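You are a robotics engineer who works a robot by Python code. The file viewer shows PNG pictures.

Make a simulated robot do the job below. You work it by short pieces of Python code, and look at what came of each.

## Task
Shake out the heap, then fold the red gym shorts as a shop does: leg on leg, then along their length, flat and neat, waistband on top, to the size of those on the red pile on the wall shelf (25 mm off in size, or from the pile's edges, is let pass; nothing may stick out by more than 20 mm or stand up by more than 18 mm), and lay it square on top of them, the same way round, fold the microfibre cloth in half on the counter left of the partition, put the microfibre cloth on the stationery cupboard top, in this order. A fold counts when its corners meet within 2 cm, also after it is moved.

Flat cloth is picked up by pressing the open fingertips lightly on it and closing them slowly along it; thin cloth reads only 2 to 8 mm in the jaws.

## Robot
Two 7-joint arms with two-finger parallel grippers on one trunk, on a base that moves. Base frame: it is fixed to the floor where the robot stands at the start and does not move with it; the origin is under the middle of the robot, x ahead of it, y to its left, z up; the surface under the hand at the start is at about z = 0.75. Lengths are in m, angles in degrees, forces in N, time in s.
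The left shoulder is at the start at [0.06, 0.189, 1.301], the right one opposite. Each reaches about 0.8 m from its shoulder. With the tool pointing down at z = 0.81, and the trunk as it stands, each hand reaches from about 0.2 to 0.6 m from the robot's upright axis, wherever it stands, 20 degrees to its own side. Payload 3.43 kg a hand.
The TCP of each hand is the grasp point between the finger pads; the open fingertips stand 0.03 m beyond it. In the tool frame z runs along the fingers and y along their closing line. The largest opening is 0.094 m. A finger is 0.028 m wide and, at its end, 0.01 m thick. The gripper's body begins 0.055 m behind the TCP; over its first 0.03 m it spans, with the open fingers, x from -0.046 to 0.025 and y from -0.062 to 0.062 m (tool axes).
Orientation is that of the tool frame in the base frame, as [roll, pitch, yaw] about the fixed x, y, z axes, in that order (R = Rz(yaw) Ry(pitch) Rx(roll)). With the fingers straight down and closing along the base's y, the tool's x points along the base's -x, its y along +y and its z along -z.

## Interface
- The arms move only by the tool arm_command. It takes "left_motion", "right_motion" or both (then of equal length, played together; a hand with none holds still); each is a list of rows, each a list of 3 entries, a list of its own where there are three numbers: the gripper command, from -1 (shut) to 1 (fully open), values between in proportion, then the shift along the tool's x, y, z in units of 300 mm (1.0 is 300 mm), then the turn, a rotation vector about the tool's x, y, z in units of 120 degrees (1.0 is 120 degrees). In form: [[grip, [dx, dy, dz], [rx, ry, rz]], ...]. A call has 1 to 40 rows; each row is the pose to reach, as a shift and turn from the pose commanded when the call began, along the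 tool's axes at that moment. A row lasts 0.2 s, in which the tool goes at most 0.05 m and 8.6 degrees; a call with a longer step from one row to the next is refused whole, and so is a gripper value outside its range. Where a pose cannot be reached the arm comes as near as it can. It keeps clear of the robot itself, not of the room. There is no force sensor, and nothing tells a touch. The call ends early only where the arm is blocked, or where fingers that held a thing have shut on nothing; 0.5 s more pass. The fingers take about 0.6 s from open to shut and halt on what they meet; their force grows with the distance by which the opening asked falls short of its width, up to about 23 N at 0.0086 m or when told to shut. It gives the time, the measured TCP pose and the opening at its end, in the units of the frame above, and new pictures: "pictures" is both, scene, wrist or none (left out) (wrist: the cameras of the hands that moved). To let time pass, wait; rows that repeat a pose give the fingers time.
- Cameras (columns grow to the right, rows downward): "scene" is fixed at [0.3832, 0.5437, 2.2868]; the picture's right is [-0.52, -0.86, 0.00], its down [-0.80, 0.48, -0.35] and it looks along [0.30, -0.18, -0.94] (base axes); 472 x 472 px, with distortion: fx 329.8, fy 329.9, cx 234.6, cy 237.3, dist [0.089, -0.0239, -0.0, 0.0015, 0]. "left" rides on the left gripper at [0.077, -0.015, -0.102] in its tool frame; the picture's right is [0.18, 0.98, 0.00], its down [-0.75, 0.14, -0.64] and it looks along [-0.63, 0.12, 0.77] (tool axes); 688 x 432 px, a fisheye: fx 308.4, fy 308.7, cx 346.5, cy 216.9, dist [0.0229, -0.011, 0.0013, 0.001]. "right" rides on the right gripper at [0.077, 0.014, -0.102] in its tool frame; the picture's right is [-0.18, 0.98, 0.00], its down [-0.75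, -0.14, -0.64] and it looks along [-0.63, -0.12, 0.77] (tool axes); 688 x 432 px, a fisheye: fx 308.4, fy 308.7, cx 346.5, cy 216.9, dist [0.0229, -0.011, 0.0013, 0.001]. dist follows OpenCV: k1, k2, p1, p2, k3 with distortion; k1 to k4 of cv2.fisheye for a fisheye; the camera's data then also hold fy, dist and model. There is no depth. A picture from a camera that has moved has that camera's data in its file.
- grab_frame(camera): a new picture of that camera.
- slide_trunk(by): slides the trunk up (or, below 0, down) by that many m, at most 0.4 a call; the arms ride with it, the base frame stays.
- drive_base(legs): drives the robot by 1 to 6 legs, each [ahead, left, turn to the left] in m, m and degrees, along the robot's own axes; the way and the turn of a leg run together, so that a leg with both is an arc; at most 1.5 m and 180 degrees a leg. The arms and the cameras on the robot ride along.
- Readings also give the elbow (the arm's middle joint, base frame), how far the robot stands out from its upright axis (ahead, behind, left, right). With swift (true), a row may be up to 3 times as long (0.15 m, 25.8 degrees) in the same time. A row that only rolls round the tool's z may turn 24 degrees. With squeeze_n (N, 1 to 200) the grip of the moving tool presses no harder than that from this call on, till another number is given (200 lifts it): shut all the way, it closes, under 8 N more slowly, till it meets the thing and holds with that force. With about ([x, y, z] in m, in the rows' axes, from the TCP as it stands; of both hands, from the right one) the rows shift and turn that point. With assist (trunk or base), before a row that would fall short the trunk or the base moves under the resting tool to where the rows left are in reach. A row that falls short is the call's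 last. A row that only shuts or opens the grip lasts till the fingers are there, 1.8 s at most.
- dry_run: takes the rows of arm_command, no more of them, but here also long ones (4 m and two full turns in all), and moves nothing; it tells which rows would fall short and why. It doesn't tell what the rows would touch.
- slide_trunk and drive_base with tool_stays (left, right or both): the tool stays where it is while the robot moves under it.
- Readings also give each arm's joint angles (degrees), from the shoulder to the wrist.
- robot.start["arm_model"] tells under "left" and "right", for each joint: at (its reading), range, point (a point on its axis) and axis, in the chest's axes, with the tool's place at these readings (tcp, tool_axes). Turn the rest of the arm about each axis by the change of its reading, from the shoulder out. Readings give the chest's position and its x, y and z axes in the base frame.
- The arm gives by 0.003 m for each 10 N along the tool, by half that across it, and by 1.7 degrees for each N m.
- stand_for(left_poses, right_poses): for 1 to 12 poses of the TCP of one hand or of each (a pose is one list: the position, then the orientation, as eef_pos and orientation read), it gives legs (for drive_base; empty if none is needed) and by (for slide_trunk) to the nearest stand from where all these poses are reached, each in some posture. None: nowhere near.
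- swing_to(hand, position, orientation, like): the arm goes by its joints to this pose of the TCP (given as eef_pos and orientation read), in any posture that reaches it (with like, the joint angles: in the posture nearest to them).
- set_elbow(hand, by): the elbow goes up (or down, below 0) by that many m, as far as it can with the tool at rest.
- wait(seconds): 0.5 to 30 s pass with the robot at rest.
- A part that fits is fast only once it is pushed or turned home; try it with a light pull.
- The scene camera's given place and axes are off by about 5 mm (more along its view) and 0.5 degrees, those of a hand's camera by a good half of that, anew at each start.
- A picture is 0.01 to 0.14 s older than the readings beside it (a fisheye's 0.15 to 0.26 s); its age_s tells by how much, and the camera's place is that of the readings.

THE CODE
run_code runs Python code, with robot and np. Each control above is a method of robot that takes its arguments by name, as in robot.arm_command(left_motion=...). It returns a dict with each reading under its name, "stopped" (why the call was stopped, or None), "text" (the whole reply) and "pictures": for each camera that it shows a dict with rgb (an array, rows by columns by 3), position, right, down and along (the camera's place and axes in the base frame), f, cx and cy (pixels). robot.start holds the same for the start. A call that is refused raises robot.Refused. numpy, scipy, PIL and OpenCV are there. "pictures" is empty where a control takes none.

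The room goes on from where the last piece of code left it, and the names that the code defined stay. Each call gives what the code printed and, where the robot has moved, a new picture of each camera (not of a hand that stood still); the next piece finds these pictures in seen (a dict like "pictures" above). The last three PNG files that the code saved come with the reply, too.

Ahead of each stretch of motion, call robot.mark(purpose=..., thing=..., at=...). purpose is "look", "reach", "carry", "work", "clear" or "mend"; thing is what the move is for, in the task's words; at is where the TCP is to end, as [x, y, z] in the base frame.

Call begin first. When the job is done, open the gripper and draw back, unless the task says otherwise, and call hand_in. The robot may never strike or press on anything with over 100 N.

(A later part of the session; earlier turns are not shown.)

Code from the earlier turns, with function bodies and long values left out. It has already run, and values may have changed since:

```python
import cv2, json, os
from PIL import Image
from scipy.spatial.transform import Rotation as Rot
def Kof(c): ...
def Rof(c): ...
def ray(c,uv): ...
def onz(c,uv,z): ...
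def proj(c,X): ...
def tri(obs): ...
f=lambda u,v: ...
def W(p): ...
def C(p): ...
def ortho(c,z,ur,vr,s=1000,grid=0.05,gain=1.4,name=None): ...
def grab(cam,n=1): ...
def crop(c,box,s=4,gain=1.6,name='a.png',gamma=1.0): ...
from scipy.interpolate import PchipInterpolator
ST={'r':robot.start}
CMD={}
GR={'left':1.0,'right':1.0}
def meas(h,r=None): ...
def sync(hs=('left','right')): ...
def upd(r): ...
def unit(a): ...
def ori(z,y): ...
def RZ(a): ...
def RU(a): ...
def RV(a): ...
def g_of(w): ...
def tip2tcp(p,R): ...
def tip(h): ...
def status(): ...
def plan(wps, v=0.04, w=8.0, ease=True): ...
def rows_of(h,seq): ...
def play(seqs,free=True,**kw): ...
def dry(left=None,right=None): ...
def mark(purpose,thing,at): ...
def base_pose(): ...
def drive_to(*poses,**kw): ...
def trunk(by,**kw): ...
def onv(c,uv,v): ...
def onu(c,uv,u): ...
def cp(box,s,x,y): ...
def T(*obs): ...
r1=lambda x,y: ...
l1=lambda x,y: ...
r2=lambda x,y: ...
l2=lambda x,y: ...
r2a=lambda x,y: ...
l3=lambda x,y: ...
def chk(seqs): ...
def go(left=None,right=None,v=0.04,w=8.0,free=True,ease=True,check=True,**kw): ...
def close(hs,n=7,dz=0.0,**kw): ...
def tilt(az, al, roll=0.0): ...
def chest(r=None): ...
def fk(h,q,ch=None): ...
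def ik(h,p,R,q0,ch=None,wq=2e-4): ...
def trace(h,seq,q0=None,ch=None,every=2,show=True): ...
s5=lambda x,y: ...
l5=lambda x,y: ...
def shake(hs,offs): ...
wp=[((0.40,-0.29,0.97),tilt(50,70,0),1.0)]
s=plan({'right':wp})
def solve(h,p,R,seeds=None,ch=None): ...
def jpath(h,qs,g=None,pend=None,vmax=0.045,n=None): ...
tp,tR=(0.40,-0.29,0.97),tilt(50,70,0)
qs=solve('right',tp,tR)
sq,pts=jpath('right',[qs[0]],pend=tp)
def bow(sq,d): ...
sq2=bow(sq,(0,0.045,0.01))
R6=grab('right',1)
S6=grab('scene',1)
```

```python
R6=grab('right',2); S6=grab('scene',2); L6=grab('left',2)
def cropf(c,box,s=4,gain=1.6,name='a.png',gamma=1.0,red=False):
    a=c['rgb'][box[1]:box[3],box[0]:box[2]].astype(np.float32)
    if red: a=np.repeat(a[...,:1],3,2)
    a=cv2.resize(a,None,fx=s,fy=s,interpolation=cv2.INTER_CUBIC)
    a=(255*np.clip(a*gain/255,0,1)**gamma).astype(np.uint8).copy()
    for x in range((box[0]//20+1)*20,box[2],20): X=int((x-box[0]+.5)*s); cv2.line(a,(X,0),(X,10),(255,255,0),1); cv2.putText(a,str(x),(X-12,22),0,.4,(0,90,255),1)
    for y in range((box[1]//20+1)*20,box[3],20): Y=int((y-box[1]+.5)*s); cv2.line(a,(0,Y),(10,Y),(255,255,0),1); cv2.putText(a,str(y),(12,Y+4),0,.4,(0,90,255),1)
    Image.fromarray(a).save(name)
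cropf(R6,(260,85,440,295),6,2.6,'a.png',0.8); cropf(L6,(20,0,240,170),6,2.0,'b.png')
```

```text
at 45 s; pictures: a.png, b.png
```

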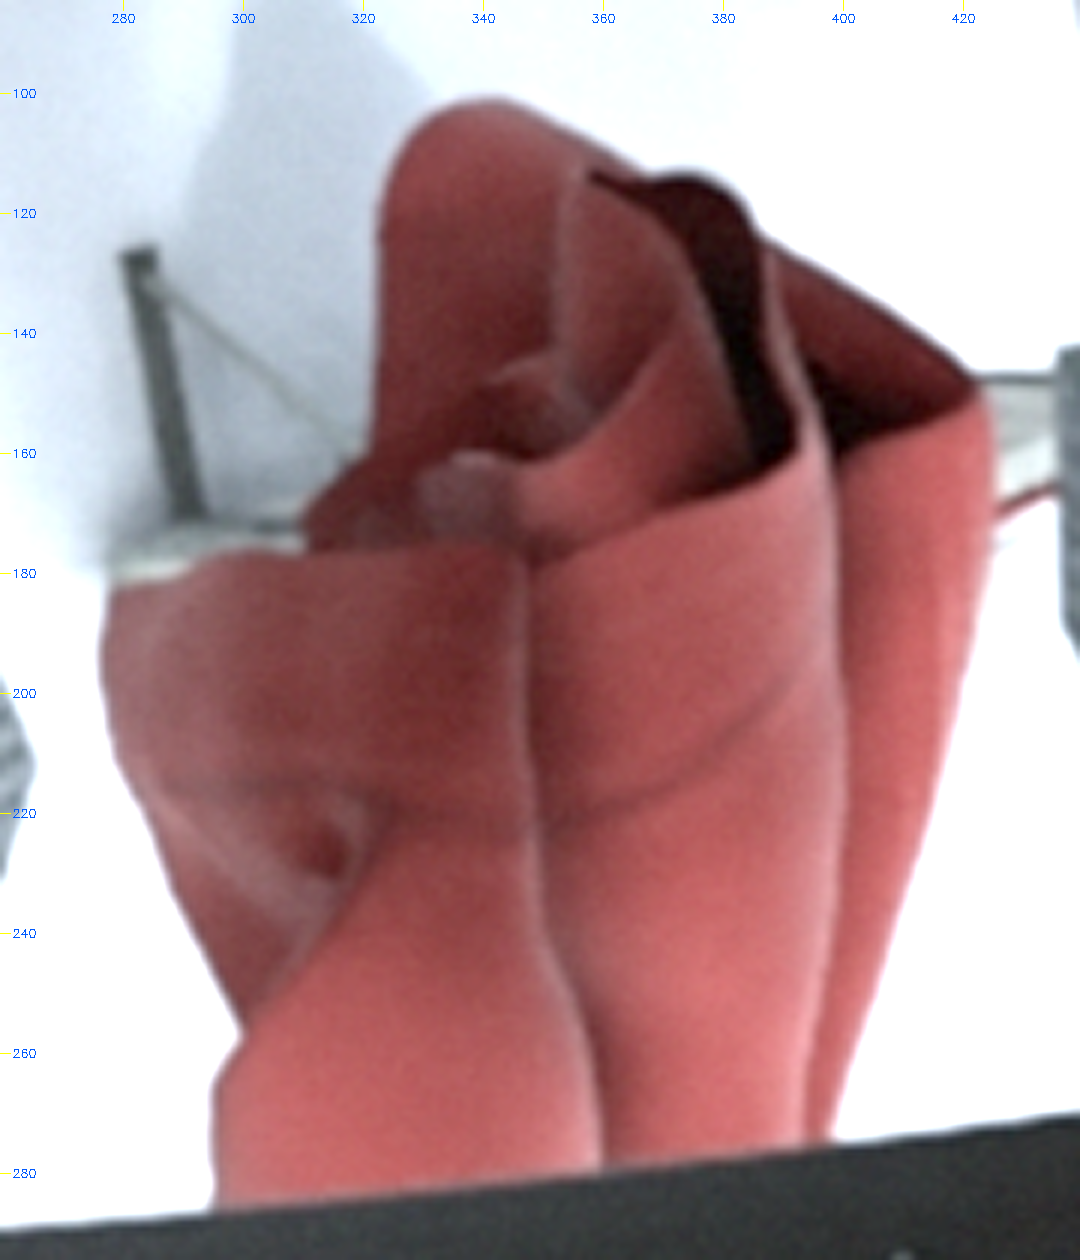

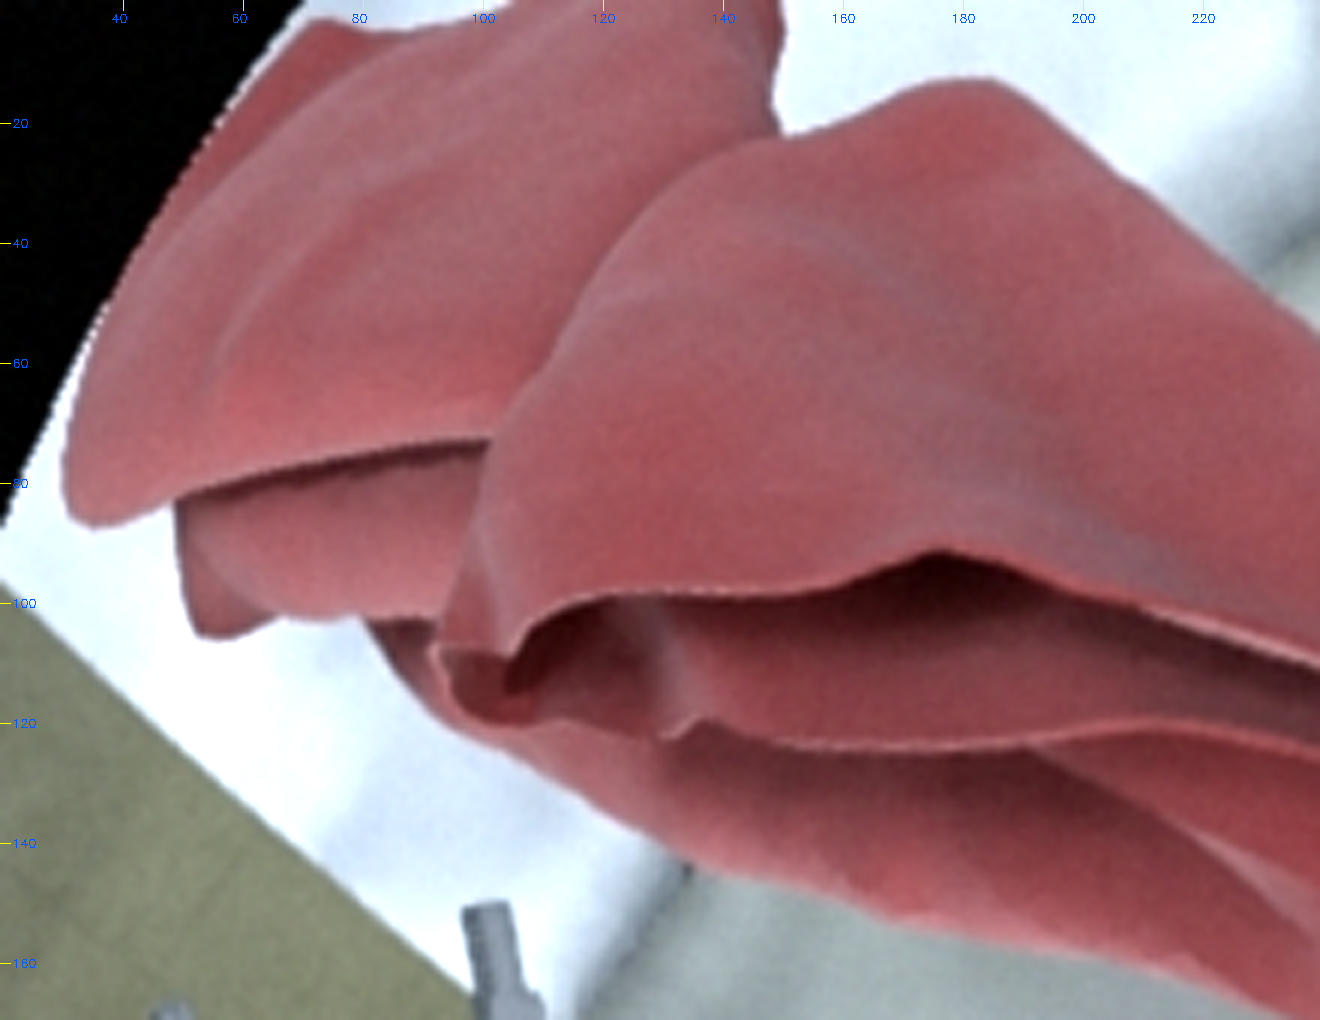

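```python
s6=lambda x,y:(S6,cp((360,150),8,x,y))
print(T(s6(470,808),(L6,(55,105)),(R6,(395,158))))
print(T(s6(372,825),(L6,(35,87)),(R6,(423,150))))
print(T(s6(162,655),(L6,(73,3)),(R6,(340,101))))
print(T(s6(310,420),(R6,(311,172))))
g=tip('left'); print(g)
for name,uv in [('lowcorner',(358,114)),('ridge',(345,176)),('leftend',(279,182)),('band',(300,177))]:
    d=C(ray(R6,uv))[0]; p=C(R6['position'])
    print(name)
    for t in (0.20,0.23,0.26,0.29,0.32):
        X=p+d*t; print('   ',t,X.round(3),'dist to grasp %.3f'%np.linalg.norm(X-g),'scene',((proj(S6,W(X))[0]-[360,150])*8).round(),'left',proj(L6,W(X))[0].round())
```

```text
(array([ 0.4621, -0.1737,  0.9772]), [0.0071, 0.0083, 0.0055])
(array([ 0.4619, -0.1253,  0.9786]), [0.0046, 0.0063, 0.0038])
(array([ 0.5924, -0.085 ,  0.9186]), [0.0097, 0.0097, 0.0022])
(array([ 0.6518, -0.1327,  1.0183]), [0.0244, 0.0244])
[ 0.5508 -0.1404  1.4537]
lowcorner
    0.2 [ 0.442 -0.224  0.935] dist to grasp 0.537 scene [519. 844.] left [ 60. 131.]
    0.23 [ 0.462 -0.202  0.935] dist to grasp 0.529 scene [461. 816.] left [ 59. 115.]
    0.26 [ 0.482 -0.179  0.936] dist to grasp 0.524 scene [404. 788.] left [59. 97.]
    0.29 [ 0.502 -0.157  0.936] dist to grasp 0.520 scene [348. 761.] left [59. 79.]
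    0.32 [ 0.522 -0.135  0.936] dist to grasp 0.518 scene [293. 734.] left [59. 61.]
ridge
    0.2 [ 0.45  -0.237  0.973] dist to grasp 0.501 scene [578. 802.] left [ 73. 138.]
    0.23 [ 0.471 -0.217  0.979] dist to grasp 0.488 scene [528. 767.] left [ 74. 122.]
    0.26 [ 0.493 -0.197  0.985] dist to grasp 0.476 scene [478. 732.] left [ 75. 105.]
    0.29 [ 0.514 -0.176  0.991] dist to grasp 0.466 scene [428. 698.] left [77. 87.]
    0.32 [ 0.535 -0.156  0.997] dist to grasp 0.458 scene [379. 663.] left [80. 68.]
leftend
    0.2 [ 0.477 -0.27   0.968] dist to grasp 0.508 scene [614. 745.] left [ 94. 136.]
    0.23 [ 0.502 -0.255  0.973] dist to grasp 0.496 scene [570. 702.] left [ 99. 120.]
    0.26 [ 0.527 -0.24   0.978] dist to grasp 0.486 scene [526. 659.] left [104. 104.]
    0.29 [ 0.552 -0.224  0.984] dist to grasp 0.477 scene [482. 617.] left [110.  87.]
    0.32 [ 0.578 -0.209  0.989] dist to grasp 0.471 scene [439. 575.] left [116.  70.]
band
    0.2 [ 0.469 -0.259  0.968] dist to grasp 0.507 scene [598. 763.] left [ 87. 136.]
    0.23 [ 0.493 -0.242  0.973] dist to grasp 0.495 scene [551. 723.] left [ 90. 120.]
    0.26 [ 0.517 -0.225  0.978] dist to grasp 0.484 scene [505. 683.] left [ 95. 103.]
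    0.29 [ 0.541 -0.207  0.983] dist to grasp 0.475 scene [459. 643.] left [99. 86.]
    0.32 [ 0.565 -0.19   0.989] dist to grasp 0.468 scene [413. 603.] left [105.  68.]
at 45 s; pictures: none, as the robot has not moved
```

```python
RG=tilt(50,95,0); tp=tip2tcp((0.445,-0.225,0.935),RG)
wp=[(tp,RG,g_of(0.07))]
_=trace('right',plan({'right':wp})['right'])
mark('reach','red gym shorts',tp)
r=go(right=wp); status()
R7=grab('right',2); cropf(R7,(240,85,460,295),6,2.6,'a.png',0.8)
```

```text
0 [ 51.  25.  58. 111. -96. -70. -15.] err 0.000 0.0 elb [ 0.3  -0.46  1.3 ] wr [ 0.28 -0.43  1.03]
2 [ 46.  40.  62.  98. -94. -84. -20.] err 0.000 0.0 elb [ 0.33 -0.46  1.23] wr [ 0.28 -0.42  0.96]
4 [ 40.  51.  62.  89. -92. -95. -22.] err 0.000 0.0 elb [ 0.35 -0.45  1.18] wr [ 0.29 -0.4   0.91]
t 46.2 stopped None base [ 0.0886 -0.0951] 0.1 chest z 1.1713
  left tcp [ 0.5295 -0.127   1.4692] tip [ 0.5512 -0.1402  1.4533] z [ 0.73 -0.44 -0.53] y [ 0.45 -0.27  0.85] w 0.003 err [-0.0006 -0.0002  0.    ] 
      q [-29.9, 6.3, -23.1, 95.5, 1.7, 43.2, -91.9] elb [0.155 0.093 1.491]
  right tcp [ 0.4259 -0.2479  0.9329] tip [ 0.445  -0.2249  0.9357] z [0.64 0.76 0.09] y [-0.77  0.64  0.  ] w 0.0692 err [0. 0. 0.] 
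      q [40.4, 50.4, 62.7, 88.5, -92.5, -94.8, -21.4] elb [ 0.345 -0.447  1.179]
at 46 s; pictures: scene, right, a.png
```

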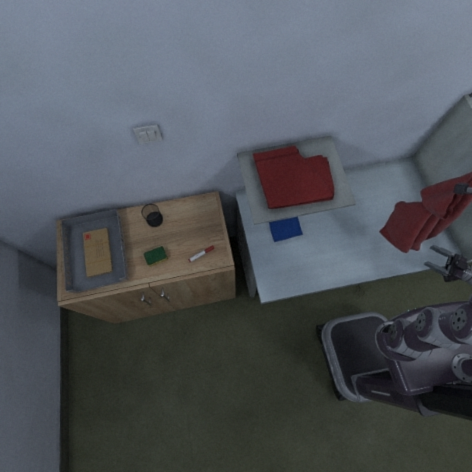

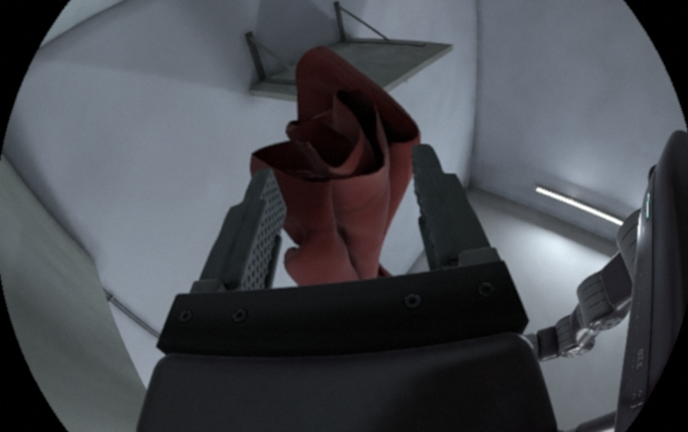

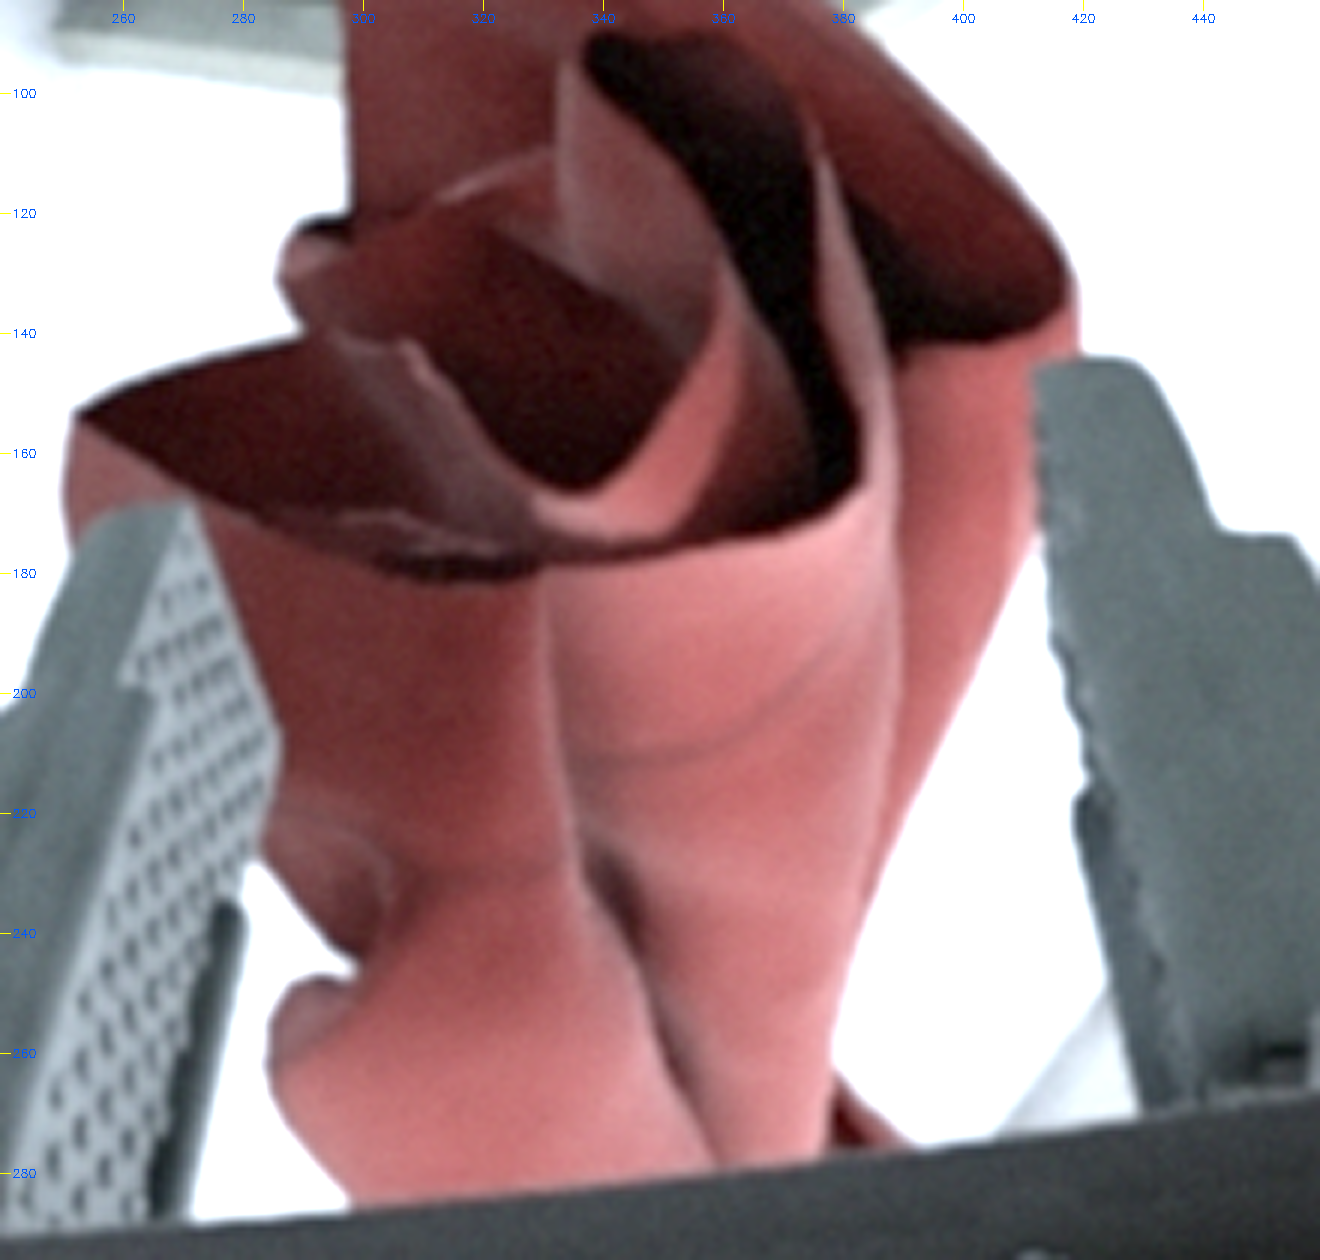

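```python
for n,a,b in [('W1',(279,182),(252,153)),('W2',(358,114),(337,92)),('fold',(393,160),(383,165)),('ridge',(346,177),(330,178)),('flap',(340,101),(318,46)),('flap2',(423,150),(418,137)),('W2b',(378,113),(362,91)),('band300',(300,177),(275,167))]:
    X,e=T((R6,a),(R7,b)); print(n,X,e,'dist %.3f'%np.linalg.norm(X-g))
cropf(R7,(240,35,460,200),6,4.5,'a.png',0.6)
```

```text
W1 [ 0.6157 -0.187   0.9962] [0.0013, 0.0013] dist 0.464
W2 [ 0.5112 -0.1504  0.9357] [0.0023, 0.0023] dist 0.520
fold [ 0.4629 -0.1701  0.9775] [0.0019, 0.0019] dist 0.485
ridge [ 0.4998 -0.1907  0.9874] [0.0013, 0.0013] dist 0.472
flap [ 0.584  -0.0934  0.9171] [0.0008, 0.0008] dist 0.540
flap2 [ 0.4584 -0.127   0.9774] [0.0015, 0.0015] dist 0.485
W2b [ 0.4957 -0.1395  0.9378] [0.0024, 0.0024] dist 0.519
band300 [ 0.5526 -0.2016  0.9852] [0.0019, 0.0019] dist 0.473
at 46 s; pictures: a.png
```

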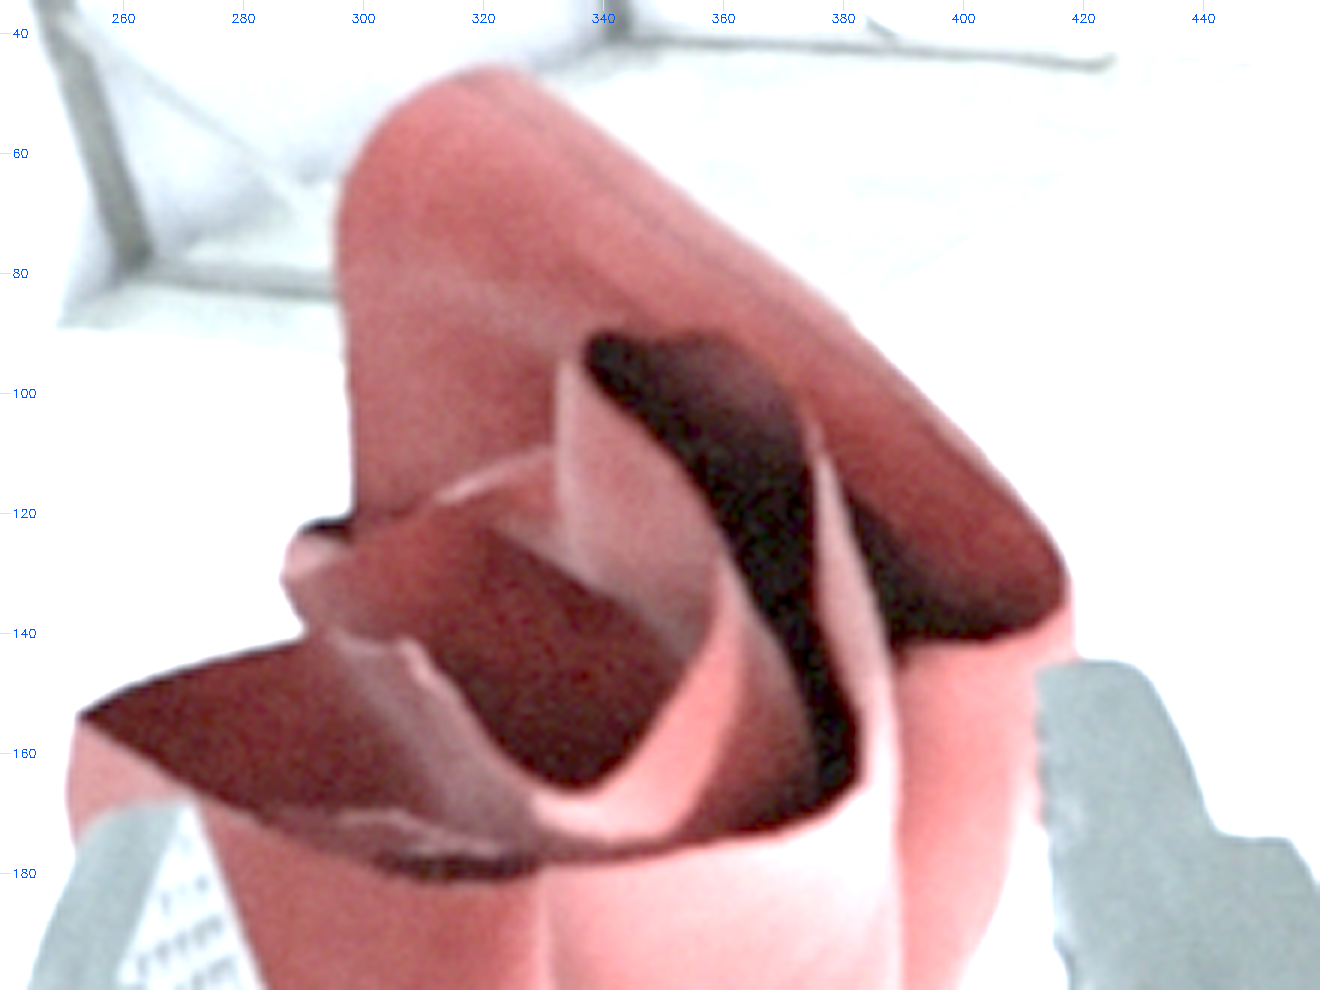

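```python
RG=tilt(32,106,0); tipG=np.array([0.517,-0.143,0.956])
pre=tipG-0.05*RG[:,2]+[0,0,-0.008]
wp=[(tip2tcp(pre,RG),RG,g_of(0.052))]
s=plan({'right':wp+[(tip2tcp(tipG,RG),RG,None)]},v=0.02); _=trace('right',s['right'],every=1); print(chk(s))
```

```text
0 [ 38.  52.  64.  88. -89. -98. -23.] err 0.000 0.0 elb [ 0.35 -0.44  1.17] wr [ 0.29 -0.39  0.91]
1 [  29.   56.   66.   86.  -78. -107.  -28.] err 0.000 0.0 elb [ 0.37 -0.4   1.15] wr [ 0.29 -0.36  0.89]
2 [  16.   43.   93.   63.  -59. -113.  -17.] err 0.001 0.7 elb [ 0.34 -0.34  1.15] wr [ 0.28 -0.32  0.88]
3 [   9.   42.   93.   62.  -49. -113.  -14.] err 0.010 5.9 elb [ 0.34 -0.31  1.15] wr [ 0.3  -0.31  0.88]
4 [   2.   40.   93.   61.  -40. -113.  -10.] err 0.009 5.0 elb [ 0.35 -0.29  1.16] wr [ 0.31 -0.29  0.89]
5 [  -3.   38.   93.   61.  -32. -113.   -7.] err 0.007 3.1 elb [ 0.35 -0.27  1.17] wr [ 0.33 -0.27  0.9 ]
6 [  -5.   37.   93.   60.  -30. -113.   -6.] err 0.005 2.2 elb [ 0.35 -0.27  1.17] wr [ 0.33 -0.27  0.9 ]
DRY 7 rows: right hand would fall short: row 4, 5, 6 (row 4: joint 3, 6 at its end (1 is at the shoulder); short by 0.015 m and 5.0 degrees; another posture of the arm reaches the last pose; with assist the robot looks for a place from which the rows are in reach)
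False
at 46 s; pictures: scene
```

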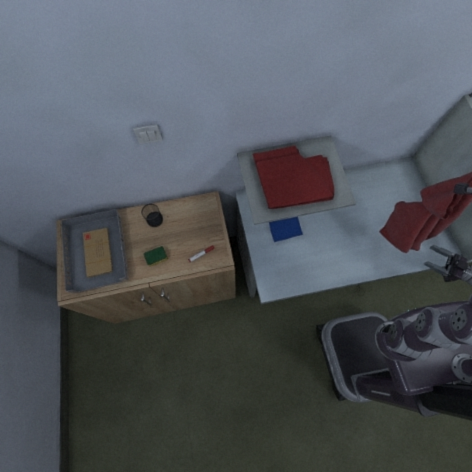

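```python
tl=tip('left')
for off in [(0.04,0,0.03),(0.06,0,0.05),(0.07,0,0.08)]:
  for al in (106,112):
    RG=tilt(32,al,0); tg=tipG+off; pre=tg-0.05*RG[:,2]+[0,0,-0.008]
    RL=tilt(-29,68,90)
    s=plan({'right':[(tip2tcp(pre,RG),RG,g_of(0.052)),(tip2tcp(tg,RG),RG,None)],'left':[(tip2tcp(tl+off,RL),RL,None),(None,None,None)]},v=0.02)
    o=trace('right',s['right'],show=False); ol=trace('left',s['left'],show=False)
    print(off,al,'R',max(x[1] for x in o).round(4),o[-1][0].round(),'L',max(x[1] for x in ol).round(4),ol[-1][0].round(),chk(s))
```

```text
(0.04, 0, 0.03) 106 R 0.0033 [  -5.   32.   90.   63.  -27. -110.   -2.] L 0.0 [-27.   9. -23.  94.   3.  32. -93.] True
DRY 8 rows: right hand would fall short: row 5, 6 (row 5: joint 3, 6 at its end (1 is at the shoulder); short by 0.021 m and 6.0 degrees; another posture of the arm reaches the last pose; with assist the robot looks for a place from which the rows are in reach)
(0.04, 0, 0.03) 112 R 0.0106 [  -6.   37.   93.   51.  -26. -113.   -1.] L 0.0 [-27.   9. -23.  94.   3.  32. -93.] False
(0.06, 0, 0.05) 106 R 0.0 [  -5.   30.   85.   67.  -27. -107.   -1.] L 0.0 [-26.  14. -24.  84.   5.  37. -95.] True
(0.06, 0, 0.05) 112 R 0.0059 [  -6.   33.   91.   54.  -26. -110.    1.] L 0.0 [-26.  14. -24.  84.   5.  37. -95.] True
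(0.07, 0, 0.08) 106 R 0.0 [  -5.   26.   77.   78.  -28. -107.   -1.] L 0.0 [-25.  19. -24.  71.   5.  45. -95.] True
(0.07, 0, 0.08) 112 R 0.0023 [  -5.   26.   89.   61.  -26. -108.    2.] L 0.0 [-25.  19. -24.  71.   5.  45. -95.] True
at 46 s; pictures: scene
```

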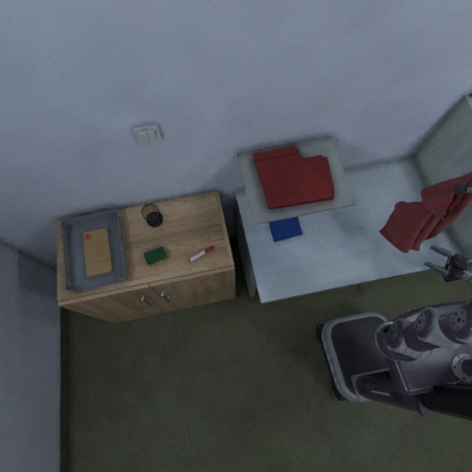

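```python
off=np.array((0.06,0,0.05)); RG=tilt(32,107,0); tg=tipG+off; pre=tg-0.06*RG[:,2]+[0,0,-0.01]
RL=tilt(-29,66,90)
mark('reach','red gym shorts',tip2tcp(pre,RG))
r=go(right=[(tip2tcp(pre,RG),RG,g_of(0.054))],left=[(tip2tcp(tl+off,RL),RL,None)],v=0.014)
status()
```

```text
t 48.3 stopped None base [ 0.0886 -0.0951] 0.1 chest z 1.1705
  left tcp [ 0.5871 -0.1263  1.5153] tip [ 0.6111 -0.1396  1.5032] z [ 0.8  -0.44 -0.4 ] y [ 0.35 -0.19  0.92] w 0.003 err [0. 0. 0.] 
      q [-25.8, 14.9, -23.7, 81.8, 4.5, 40.7, -94.8] elb [0.197 0.073 1.487]
  right tcp [ 0.504  -0.1885  0.9693] tip [ 0.5283 -0.1732  0.9781] z [0.81 0.51 0.29] y [-0.53  0.85 -0.  ] w 0.0551 err [0. 0. 0.] 
      q [3.1, 34.1, 91.1, 64.8, -37.5, -115.1, -6.6] elb [ 0.35  -0.293  1.183]
at 49 s; pictures: scene, right, left
```

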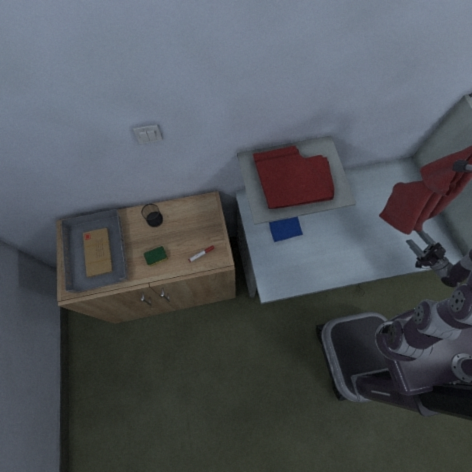

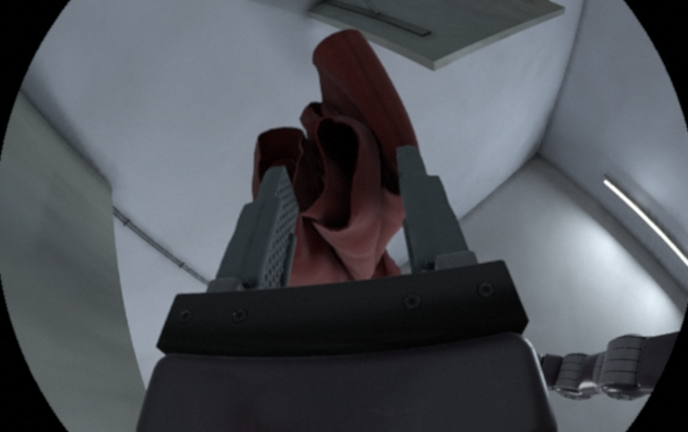

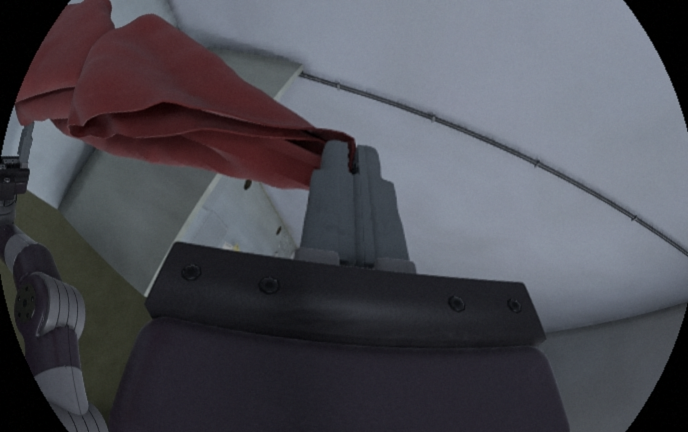

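```python
R8a=grab('right',1); R8=grab('right',1)
print(np.abs(R8a['rgb'].astype(int)-R8['rgb']).mean())
def overlay(c,pts,box,s=6,gain=3,gamma=0.7,name='a.png'):
    cropf(c,box,s,gain,name,gamma); a=np.array(Image.open(name))
    for i,p in enumerate(proj(c,W(pts))):
        x,y=int((p[0]-box[0]+.5)*s),int((p[1]-box[1]+.5)*s); cv2.circle(a,(x,y),4,(0,255,0),-1); cv2.putText(a,str(i),(x+5,y-5),0,.5,(0,255,0),1)
    Image.fromarray(a).save(name)
W2=np.array([0.5112,-0.1504,0.9357])+off
overlay(R8,[W2,np.array([0.4957,-0.1395,0.9378])+off,np.array([0.4629,-0.1701,0.9775])+off,np.array([0.6157,-0.187,0.9962])+off]+[tg+RG@np.array([x,y,0]) for x in (-.014,.014) for y in (-.027,.027)],(220,30,460,260),5)
```

```text
5.733404886233132
at 49 s; pictures: a.png
```

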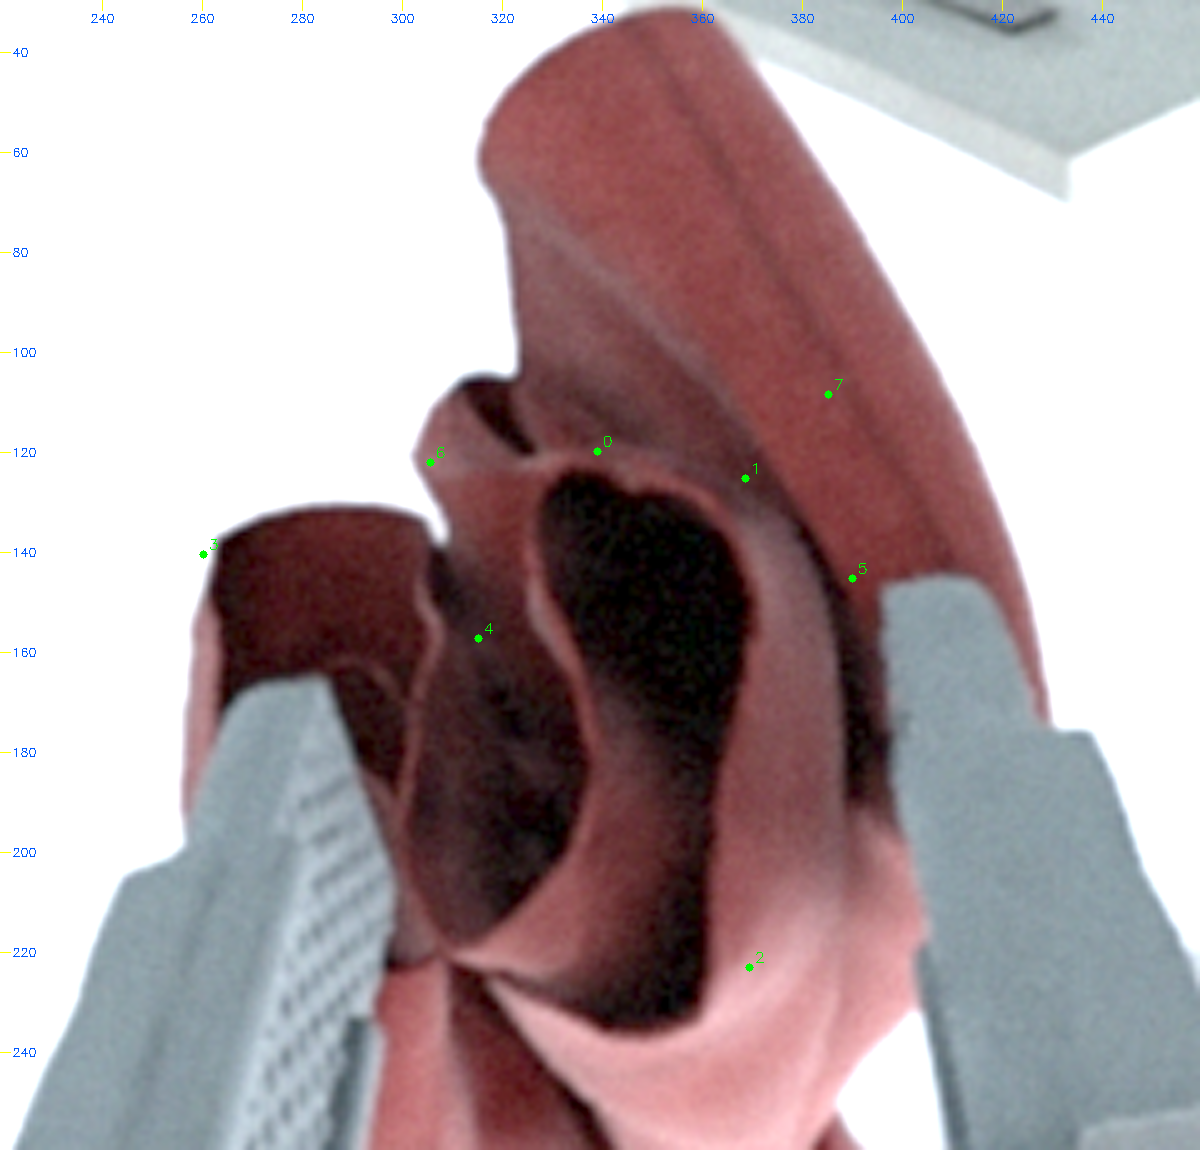

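```python
RG2=tilt(27,108,0); tg2=tg-0.004*RG[:,1]+[0,0,0.001]
mark('reach','red gym shorts',tip2tcp(tg2,RG2))
r=go(right=[(tip2tcp(tg2-0.025*RG2[:,2]+[0,0,-0.004],RG2),RG2,g_of(0.042)),(tip2tcp(tg2,RG2),RG2,g_of(0.04))],v=0.014)
status()
R9=grab('right',1); cropf(R9,(220,30,460,260),5,3,'a.png',0.7)
```

```text
t 51.0 stopped None base [ 0.0886 -0.0951] 0.1 chest z 1.1705
  left tcp [ 0.5872 -0.1263  1.5157] tip [ 0.6113 -0.1396  1.5036] z [ 0.8  -0.44 -0.4 ] y [ 0.35 -0.19  0.92] w 0.003 err [ 0.0001 -0.0001  0.0004] 
      q [-25.8, 15.0, -23.7, 81.7, 4.4, 40.8, -94.7] elb [0.197 0.073 1.487]
  right tcp [ 0.5542 -0.1588  0.9975] tip [ 0.5796 -0.146   1.0069] z [0.85 0.43 0.31] y [-0.45  0.89  0.  ] w 0.0403 err [0. 0. 0.] 
      q [-8.9, 30.9, 85.3, 66.5, -18.1, -110.9, -0.8] elb [ 0.358 -0.25   1.206]
at 52 s; pictures: scene, right, a.png
```

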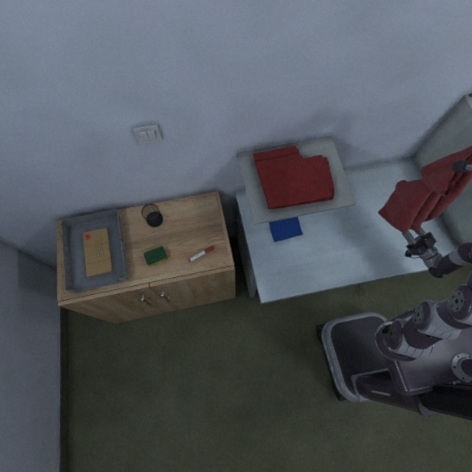

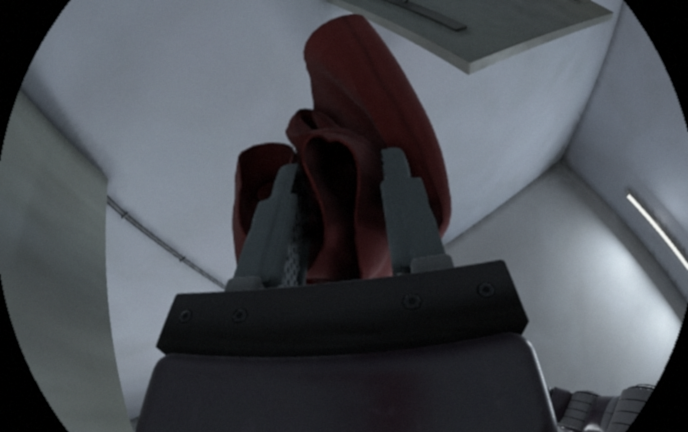

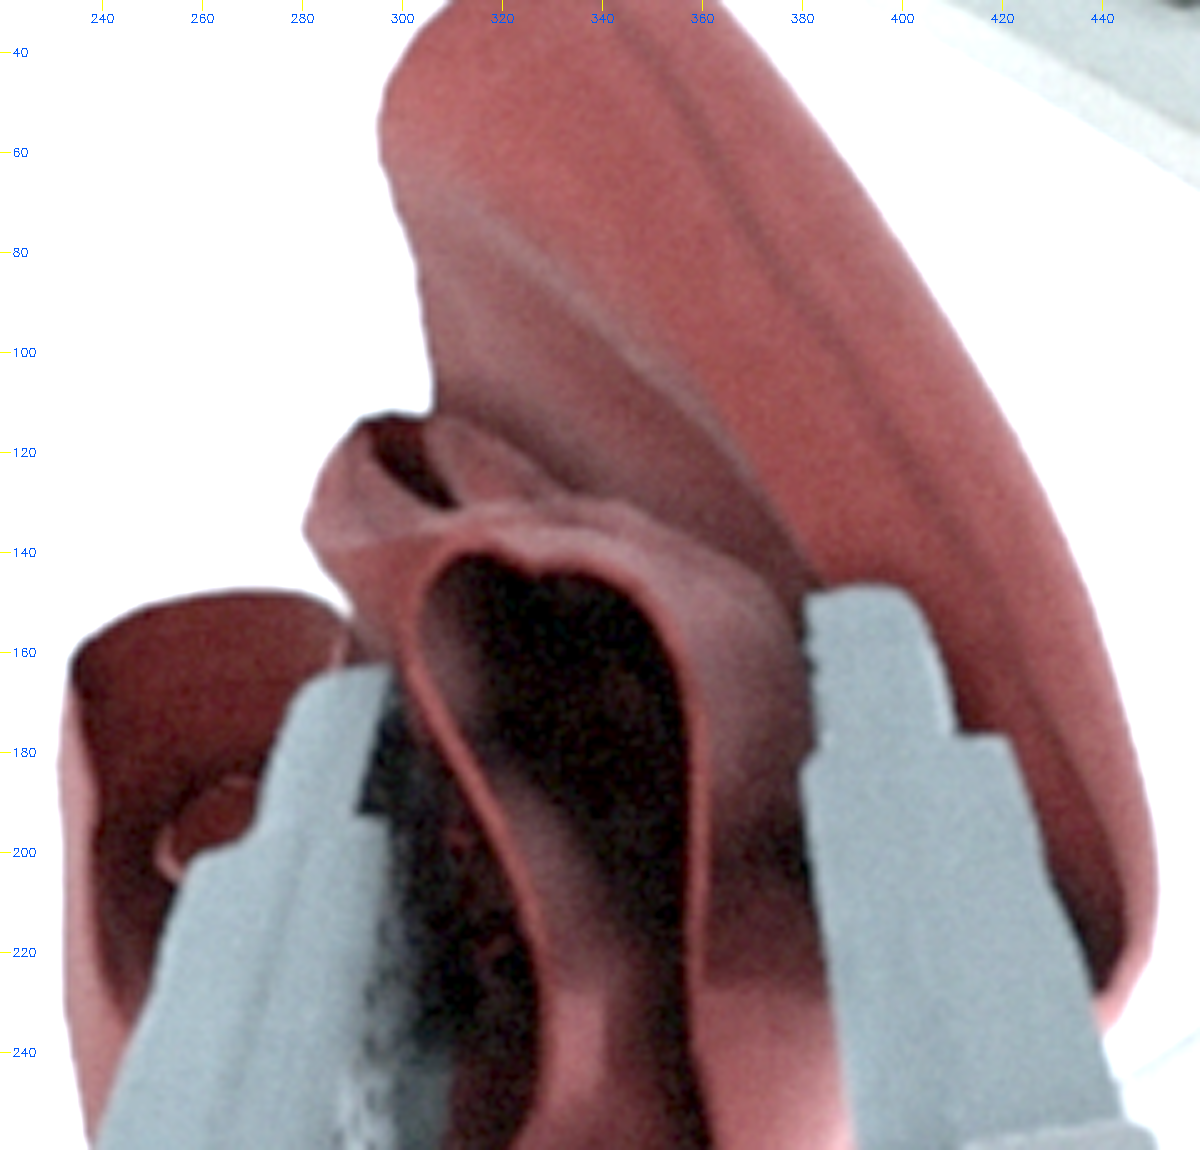

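```python
p,R=meas('right')
for n,a,b,c0 in [('notch',(346,127),(327,143),None),('W1',(262,139),(234,162),None),('hem',(313,106),(295,113),None)]:
    X,e=T((R8,a),(R9,b)); print(n,X,e,'tool',R.T@(X-p))
d=C(ray(R9,(327,143)))[0]; c0=C(R9['position'])
for t in (0.13,0.14,0.15,0.16,0.17): print(t,R.T@(c0+d*t-p),(c0+d*t))
print('expected',R.T@(W2-p))
```

```text
notch [ 0.5598 -0.1554  0.9752] [0.0061, 0.0061] tool [ 0.0232  0.0005 -0.0008]
W1 [ 0.6104 -0.1936  0.9958] [0.0013, 0.0013] tool [ 0.0123 -0.0564  0.0322]
hem [ 0.5902 -0.1578  0.9758] [0.0038, 0.0038] tool [ 0.0308 -0.0154  0.0241]
0.13 [ 0.0222 -0.0041  0.0142] [ 0.5743 -0.1533  0.9809]
0.14 [ 0.018  -0.0056  0.0231] [ 0.5813 -0.1513  0.9877]
0.15 [ 0.0137 -0.007   0.0321] [ 0.5884 -0.1494  0.9945]
0.16 [ 0.0095 -0.0084  0.041 ] [ 0.5955 -0.1474  1.0013]
0.17 [ 0.0053 -0.0099  0.05  ] [ 0.6025 -0.1455  1.0082]
expected [ 0.0172 -0.0002  0.0143]
at 52 s; pictures: none, as the robot has not moved
```

```python
p,R=CMD['right']
mark('work','red gym shorts',p+0.006*R[:,2])
seq={'right':[(p+0.006*R[:,2]*min(1,(i+1)/2)-0.002*R[:,1]*min(1,(i+1)/2),R,GR['right']+(-1-GR['right'])*min(1,(i+1)/4)) for i in range(5)]}
r=play(seq); status()
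R9=grab('right',1); cropf(R9,(220,30,460,260),5,3,'a.png',0.7)
```

```text
t 59.0 stopped None base [ 0.0886 -0.0951] 0.1 chest z 1.1705
  left tcp [ 0.5873 -0.1263  1.5157] tip [ 0.6114 -0.1396  1.5036] z [ 0.8  -0.44 -0.4 ] y [ 0.35 -0.19  0.92] w 0.003 err [ 0.0002 -0.      0.0004] 
      q [-25.8, 15.0, -23.7, 81.7, 4.4, 40.8, -94.7] elb [0.197 0.073 1.487]
  right tcp [ 0.5603 -0.1581  0.9998] tip [ 0.5858 -0.1453  1.0091] z [0.85 0.43 0.31] y [-0.45  0.89  0.  ] w 0.008 err [0. 0. 0.] 
      q [-8.9, 30.7, 84.5, 66.5, -17.9, -109.8, -0.4] elb [ 0.359 -0.25   1.208]
at 59 s; pictures: scene, right, a.png
```

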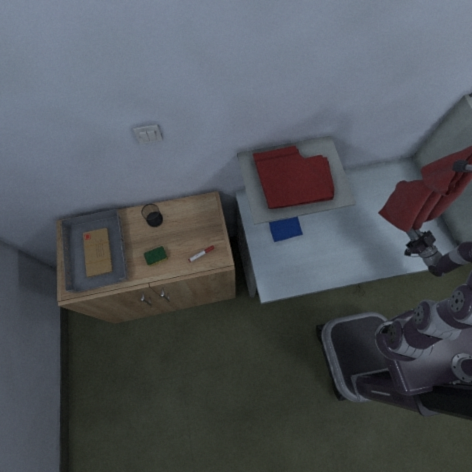

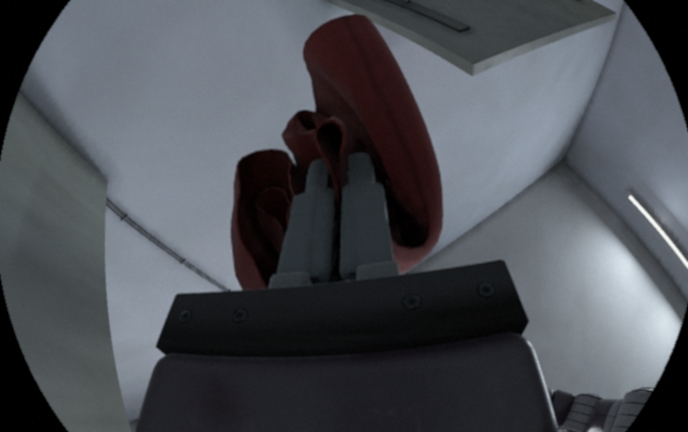

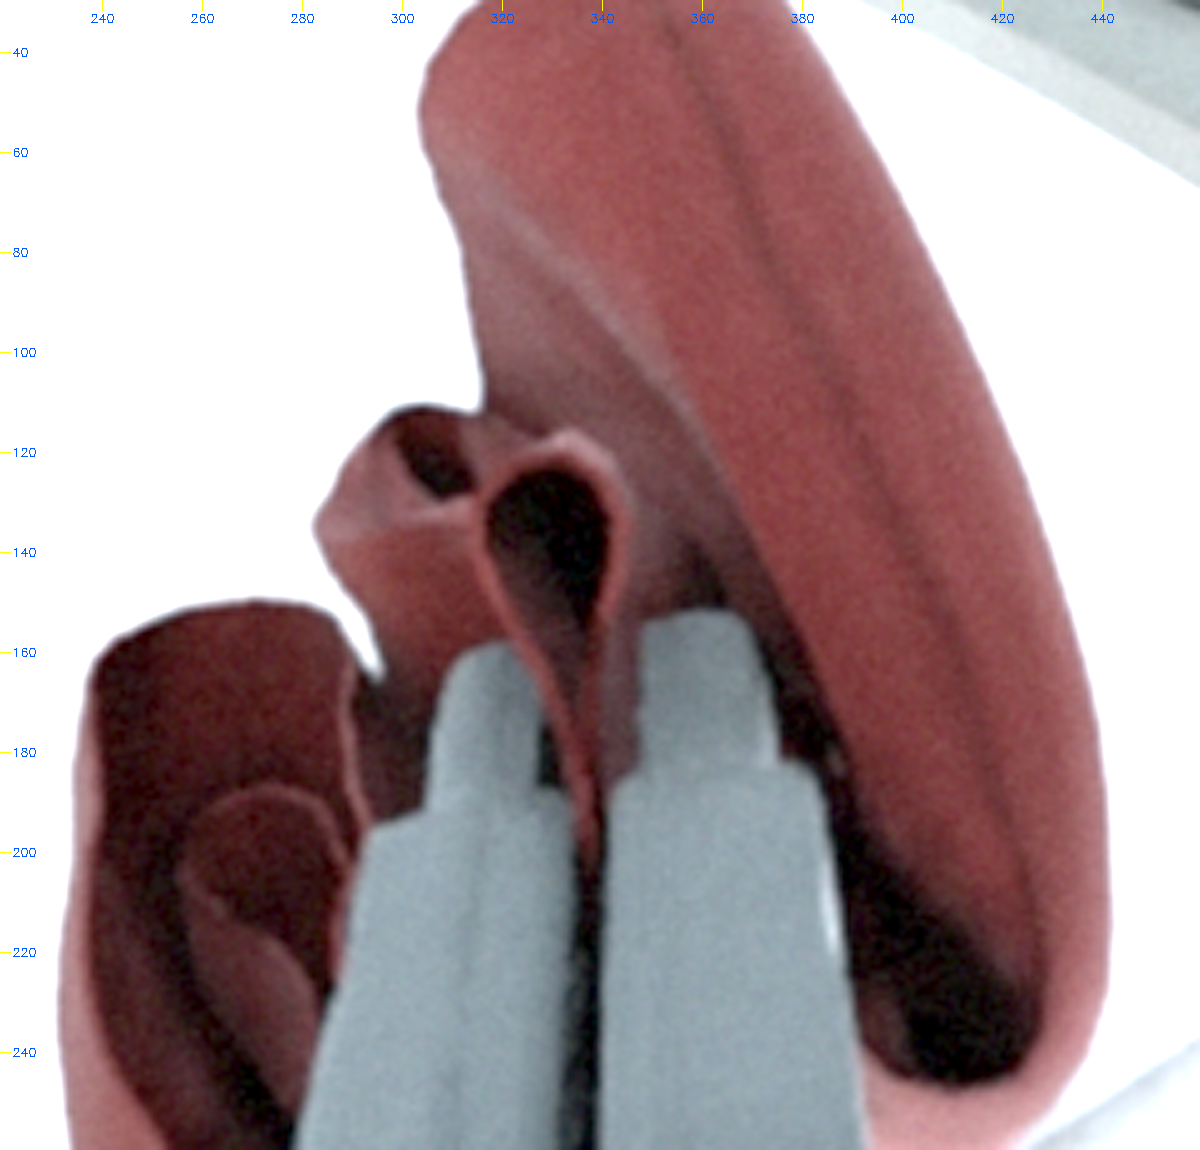

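```python
pR=np.array((0.60,-0.19,1.42)); RR=tilt(14,58,-90)
pL=np.array((0.50,0.03,1.12)); RL=tilt(-38,85,0)
qR=solve('right',pR,RR); qL=solve('left',pL,RL); print(np.round(qR),np.round(qL),sep='\n')
```

```text
[[-10.  -0.  -7.  96.   6.  33. -97.]]
[[ 18.  24.  18. 145. -55. -89.  -6.]]
at 59 s; pictures: none, as the robot has not moved
```

```python
def jpath2(tg,n=None,vmax=0.045):
    N=n or 4
    while True:
        o={h:jpath(h,tg[h][0],g=tg[h][2] if len(tg[h])>2 else None,pend=tg[h][1],n=N,vmax=vmax) for h in tg}
        M=max(len(o[h][0]) for h in o)
        if all(len(o[h][0])==M for h in o): return {h:o[h][0] for h in o},{h:o[h][1] for h in o}
        N=M
pL=np.array((0.52,0.02,1.12)); RL=tilt(-36,85,0); qL=solve('left',pL,RL); print(np.round(qL))
qLm=solve('left',(0.55,0.03,1.33),tilt(-9,62,45),seeds=[[-9,5,-5,125,0,10,-45]]); print(np.round(qLm))
sq,pts=jpath2({'left':([qLm[0],qL[0]],pL),'right':([qR[0]],pR)})
for a,b in zip(sq['left'],sq['right']):
    ta=a[0]+.03*a[1][:,2]; tb=b[0]+.03*b[1][:,2]; print(ta.round(3),a[1][:,2].round(2),tb.round(3),b[1][:,2].round(2),'d %.3f'%np.linalg.norm(ta-tb))
print(chk(sq))
```

```text
[[ 12.  24.  19. 142. -48. -88.  -4.]]
[[-10.  -9. -10. 129.  -6.   7. -39.]]
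[ 0.61  -0.132  1.497] [ 0.81 -0.43 -0.41] [ 0.595 -0.144  1.011] [0.85 0.43 0.3 ] d 0.486
[ 0.605 -0.111  1.478] [ 0.81 -0.39 -0.43] [ 0.618 -0.142  1.018] [0.87 0.42 0.27] d 0.461
[ 0.6   -0.088  1.455] [ 0.82 -0.35 -0.44] [ 0.642 -0.14   1.027] [0.88 0.41 0.23] d 0.433
[ 0.594 -0.067  1.431] [ 0.83 -0.32 -0.46] [ 0.665 -0.14   1.038] [0.9  0.4  0.19] d 0.406
[ 0.587 -0.047  1.406] [ 0.83 -0.28 -0.48] [ 0.686 -0.14   1.051] [0.91 0.38 0.16] d 0.380
[ 0.581 -0.028  1.382] [ 0.84 -0.24 -0.49] [ 0.706 -0.141  1.065] [0.92 0.37 0.12] d 0.359
[ 0.577 -0.011  1.359] [ 0.85 -0.21 -0.49] [ 0.723 -0.143  1.08 ] [0.93 0.35 0.08] d 0.342
[0.574 0.004 1.34 ] [ 0.85 -0.18 -0.49] [ 0.738 -0.146  1.096] [0.94 0.33 0.05] d 0.329
[0.574 0.017 1.324] [ 0.86 -0.15 -0.48] [ 0.751 -0.149  1.114] [0.95 0.31 0.01] d 0.320
[0.578 0.027 1.313] [ 0.88 -0.13 -0.46] [ 0.761 -0.152  1.132] [ 0.96  0.29 -0.02] d 0.314
[0.583 0.037 1.303] [ 0.89 -0.12 -0.44] [ 0.769 -0.155  1.151] [ 0.96  0.26 -0.06] d 0.308
[0.588 0.045 1.294] [ 0.9  -0.11 -0.42] [ 0.775 -0.159  1.17 ] [ 0.97  0.24 -0.09] d 0.303
[0.592 0.052 1.284] [ 0.91 -0.1  -0.4 ] [ 0.778 -0.162  1.19 ] [ 0.97  0.22 -0.13] d 0.299
[0.596 0.058 1.273] [ 0.92 -0.11 -0.38] [ 0.779 -0.166  1.21 ] [ 0.97  0.21 -0.16] d 0.296
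[0.599 0.061 1.262] [ 0.93 -0.12 -0.35] [ 0.777 -0.169  1.23 ] [ 0.96  0.19 -0.19] d 0.293
[0.601 0.063 1.25 ] [ 0.93 -0.14 -0.33] [ 0.773 -0.173  1.25 ] [ 0.96  0.18 -0.23] d 0.291
[0.603 0.062 1.237] [ 0.94 -0.17 -0.31] [ 0.766 -0.175  1.269] [ 0.95  0.17 -0.26] d 0.290
[0.603 0.059 1.223] [ 0.93 -0.2  -0.29] [ 0.756 -0.178  1.288] [ 0.94  0.16 -0.3 ] d 0.290
[0.601 0.055 1.209] [ 0.93 -0.25 -0.28] [ 0.745 -0.18   1.307] [ 0.93  0.16 -0.33] d 0.292
[0.598 0.048 1.193] [ 0.92 -0.3  -0.26] [ 0.731 -0.182  1.325] [ 0.92  0.16 -0.37] d 0.297
[0.592 0.04  1.177] [ 0.91 -0.35 -0.24] [ 0.715 -0.183  1.342] [ 0.9   0.16 -0.4 ] d 0.303
[0.584 0.031 1.161] [ 0.89 -0.41 -0.21] [ 0.697 -0.184  1.358] [ 0.89  0.17 -0.43] d 0.312
[0.574 0.022 1.146] [ 0.86 -0.47 -0.19] [ 0.677 -0.184  1.373] [ 0.87  0.18 -0.46] d 0.323
[0.562 0.012 1.132] [ 0.84 -0.53 -0.15] [ 0.655 -0.184  1.388] [ 0.85  0.19 -0.49] d 0.336
[0.549 0.005 1.121] [ 0.81 -0.57 -0.11] [ 0.633 -0.184  1.4  ] [ 0.83  0.2  -0.52] d 0.347
[0.544 0.002 1.117] [ 0.81 -0.59 -0.09] [ 0.625 -0.184  1.404] [ 0.82  0.21 -0.53] d 0.351
DRY 26 rows: right hand would fall short: row 20 (row 20: the arm can't take that pose from this posture; short by 0.006 m and 1.0 degrees; another posture of the arm reaches the last pose; with assist the robot looks for a place from which the rows are in reach)
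False
at 59 s; pictures: scene
```

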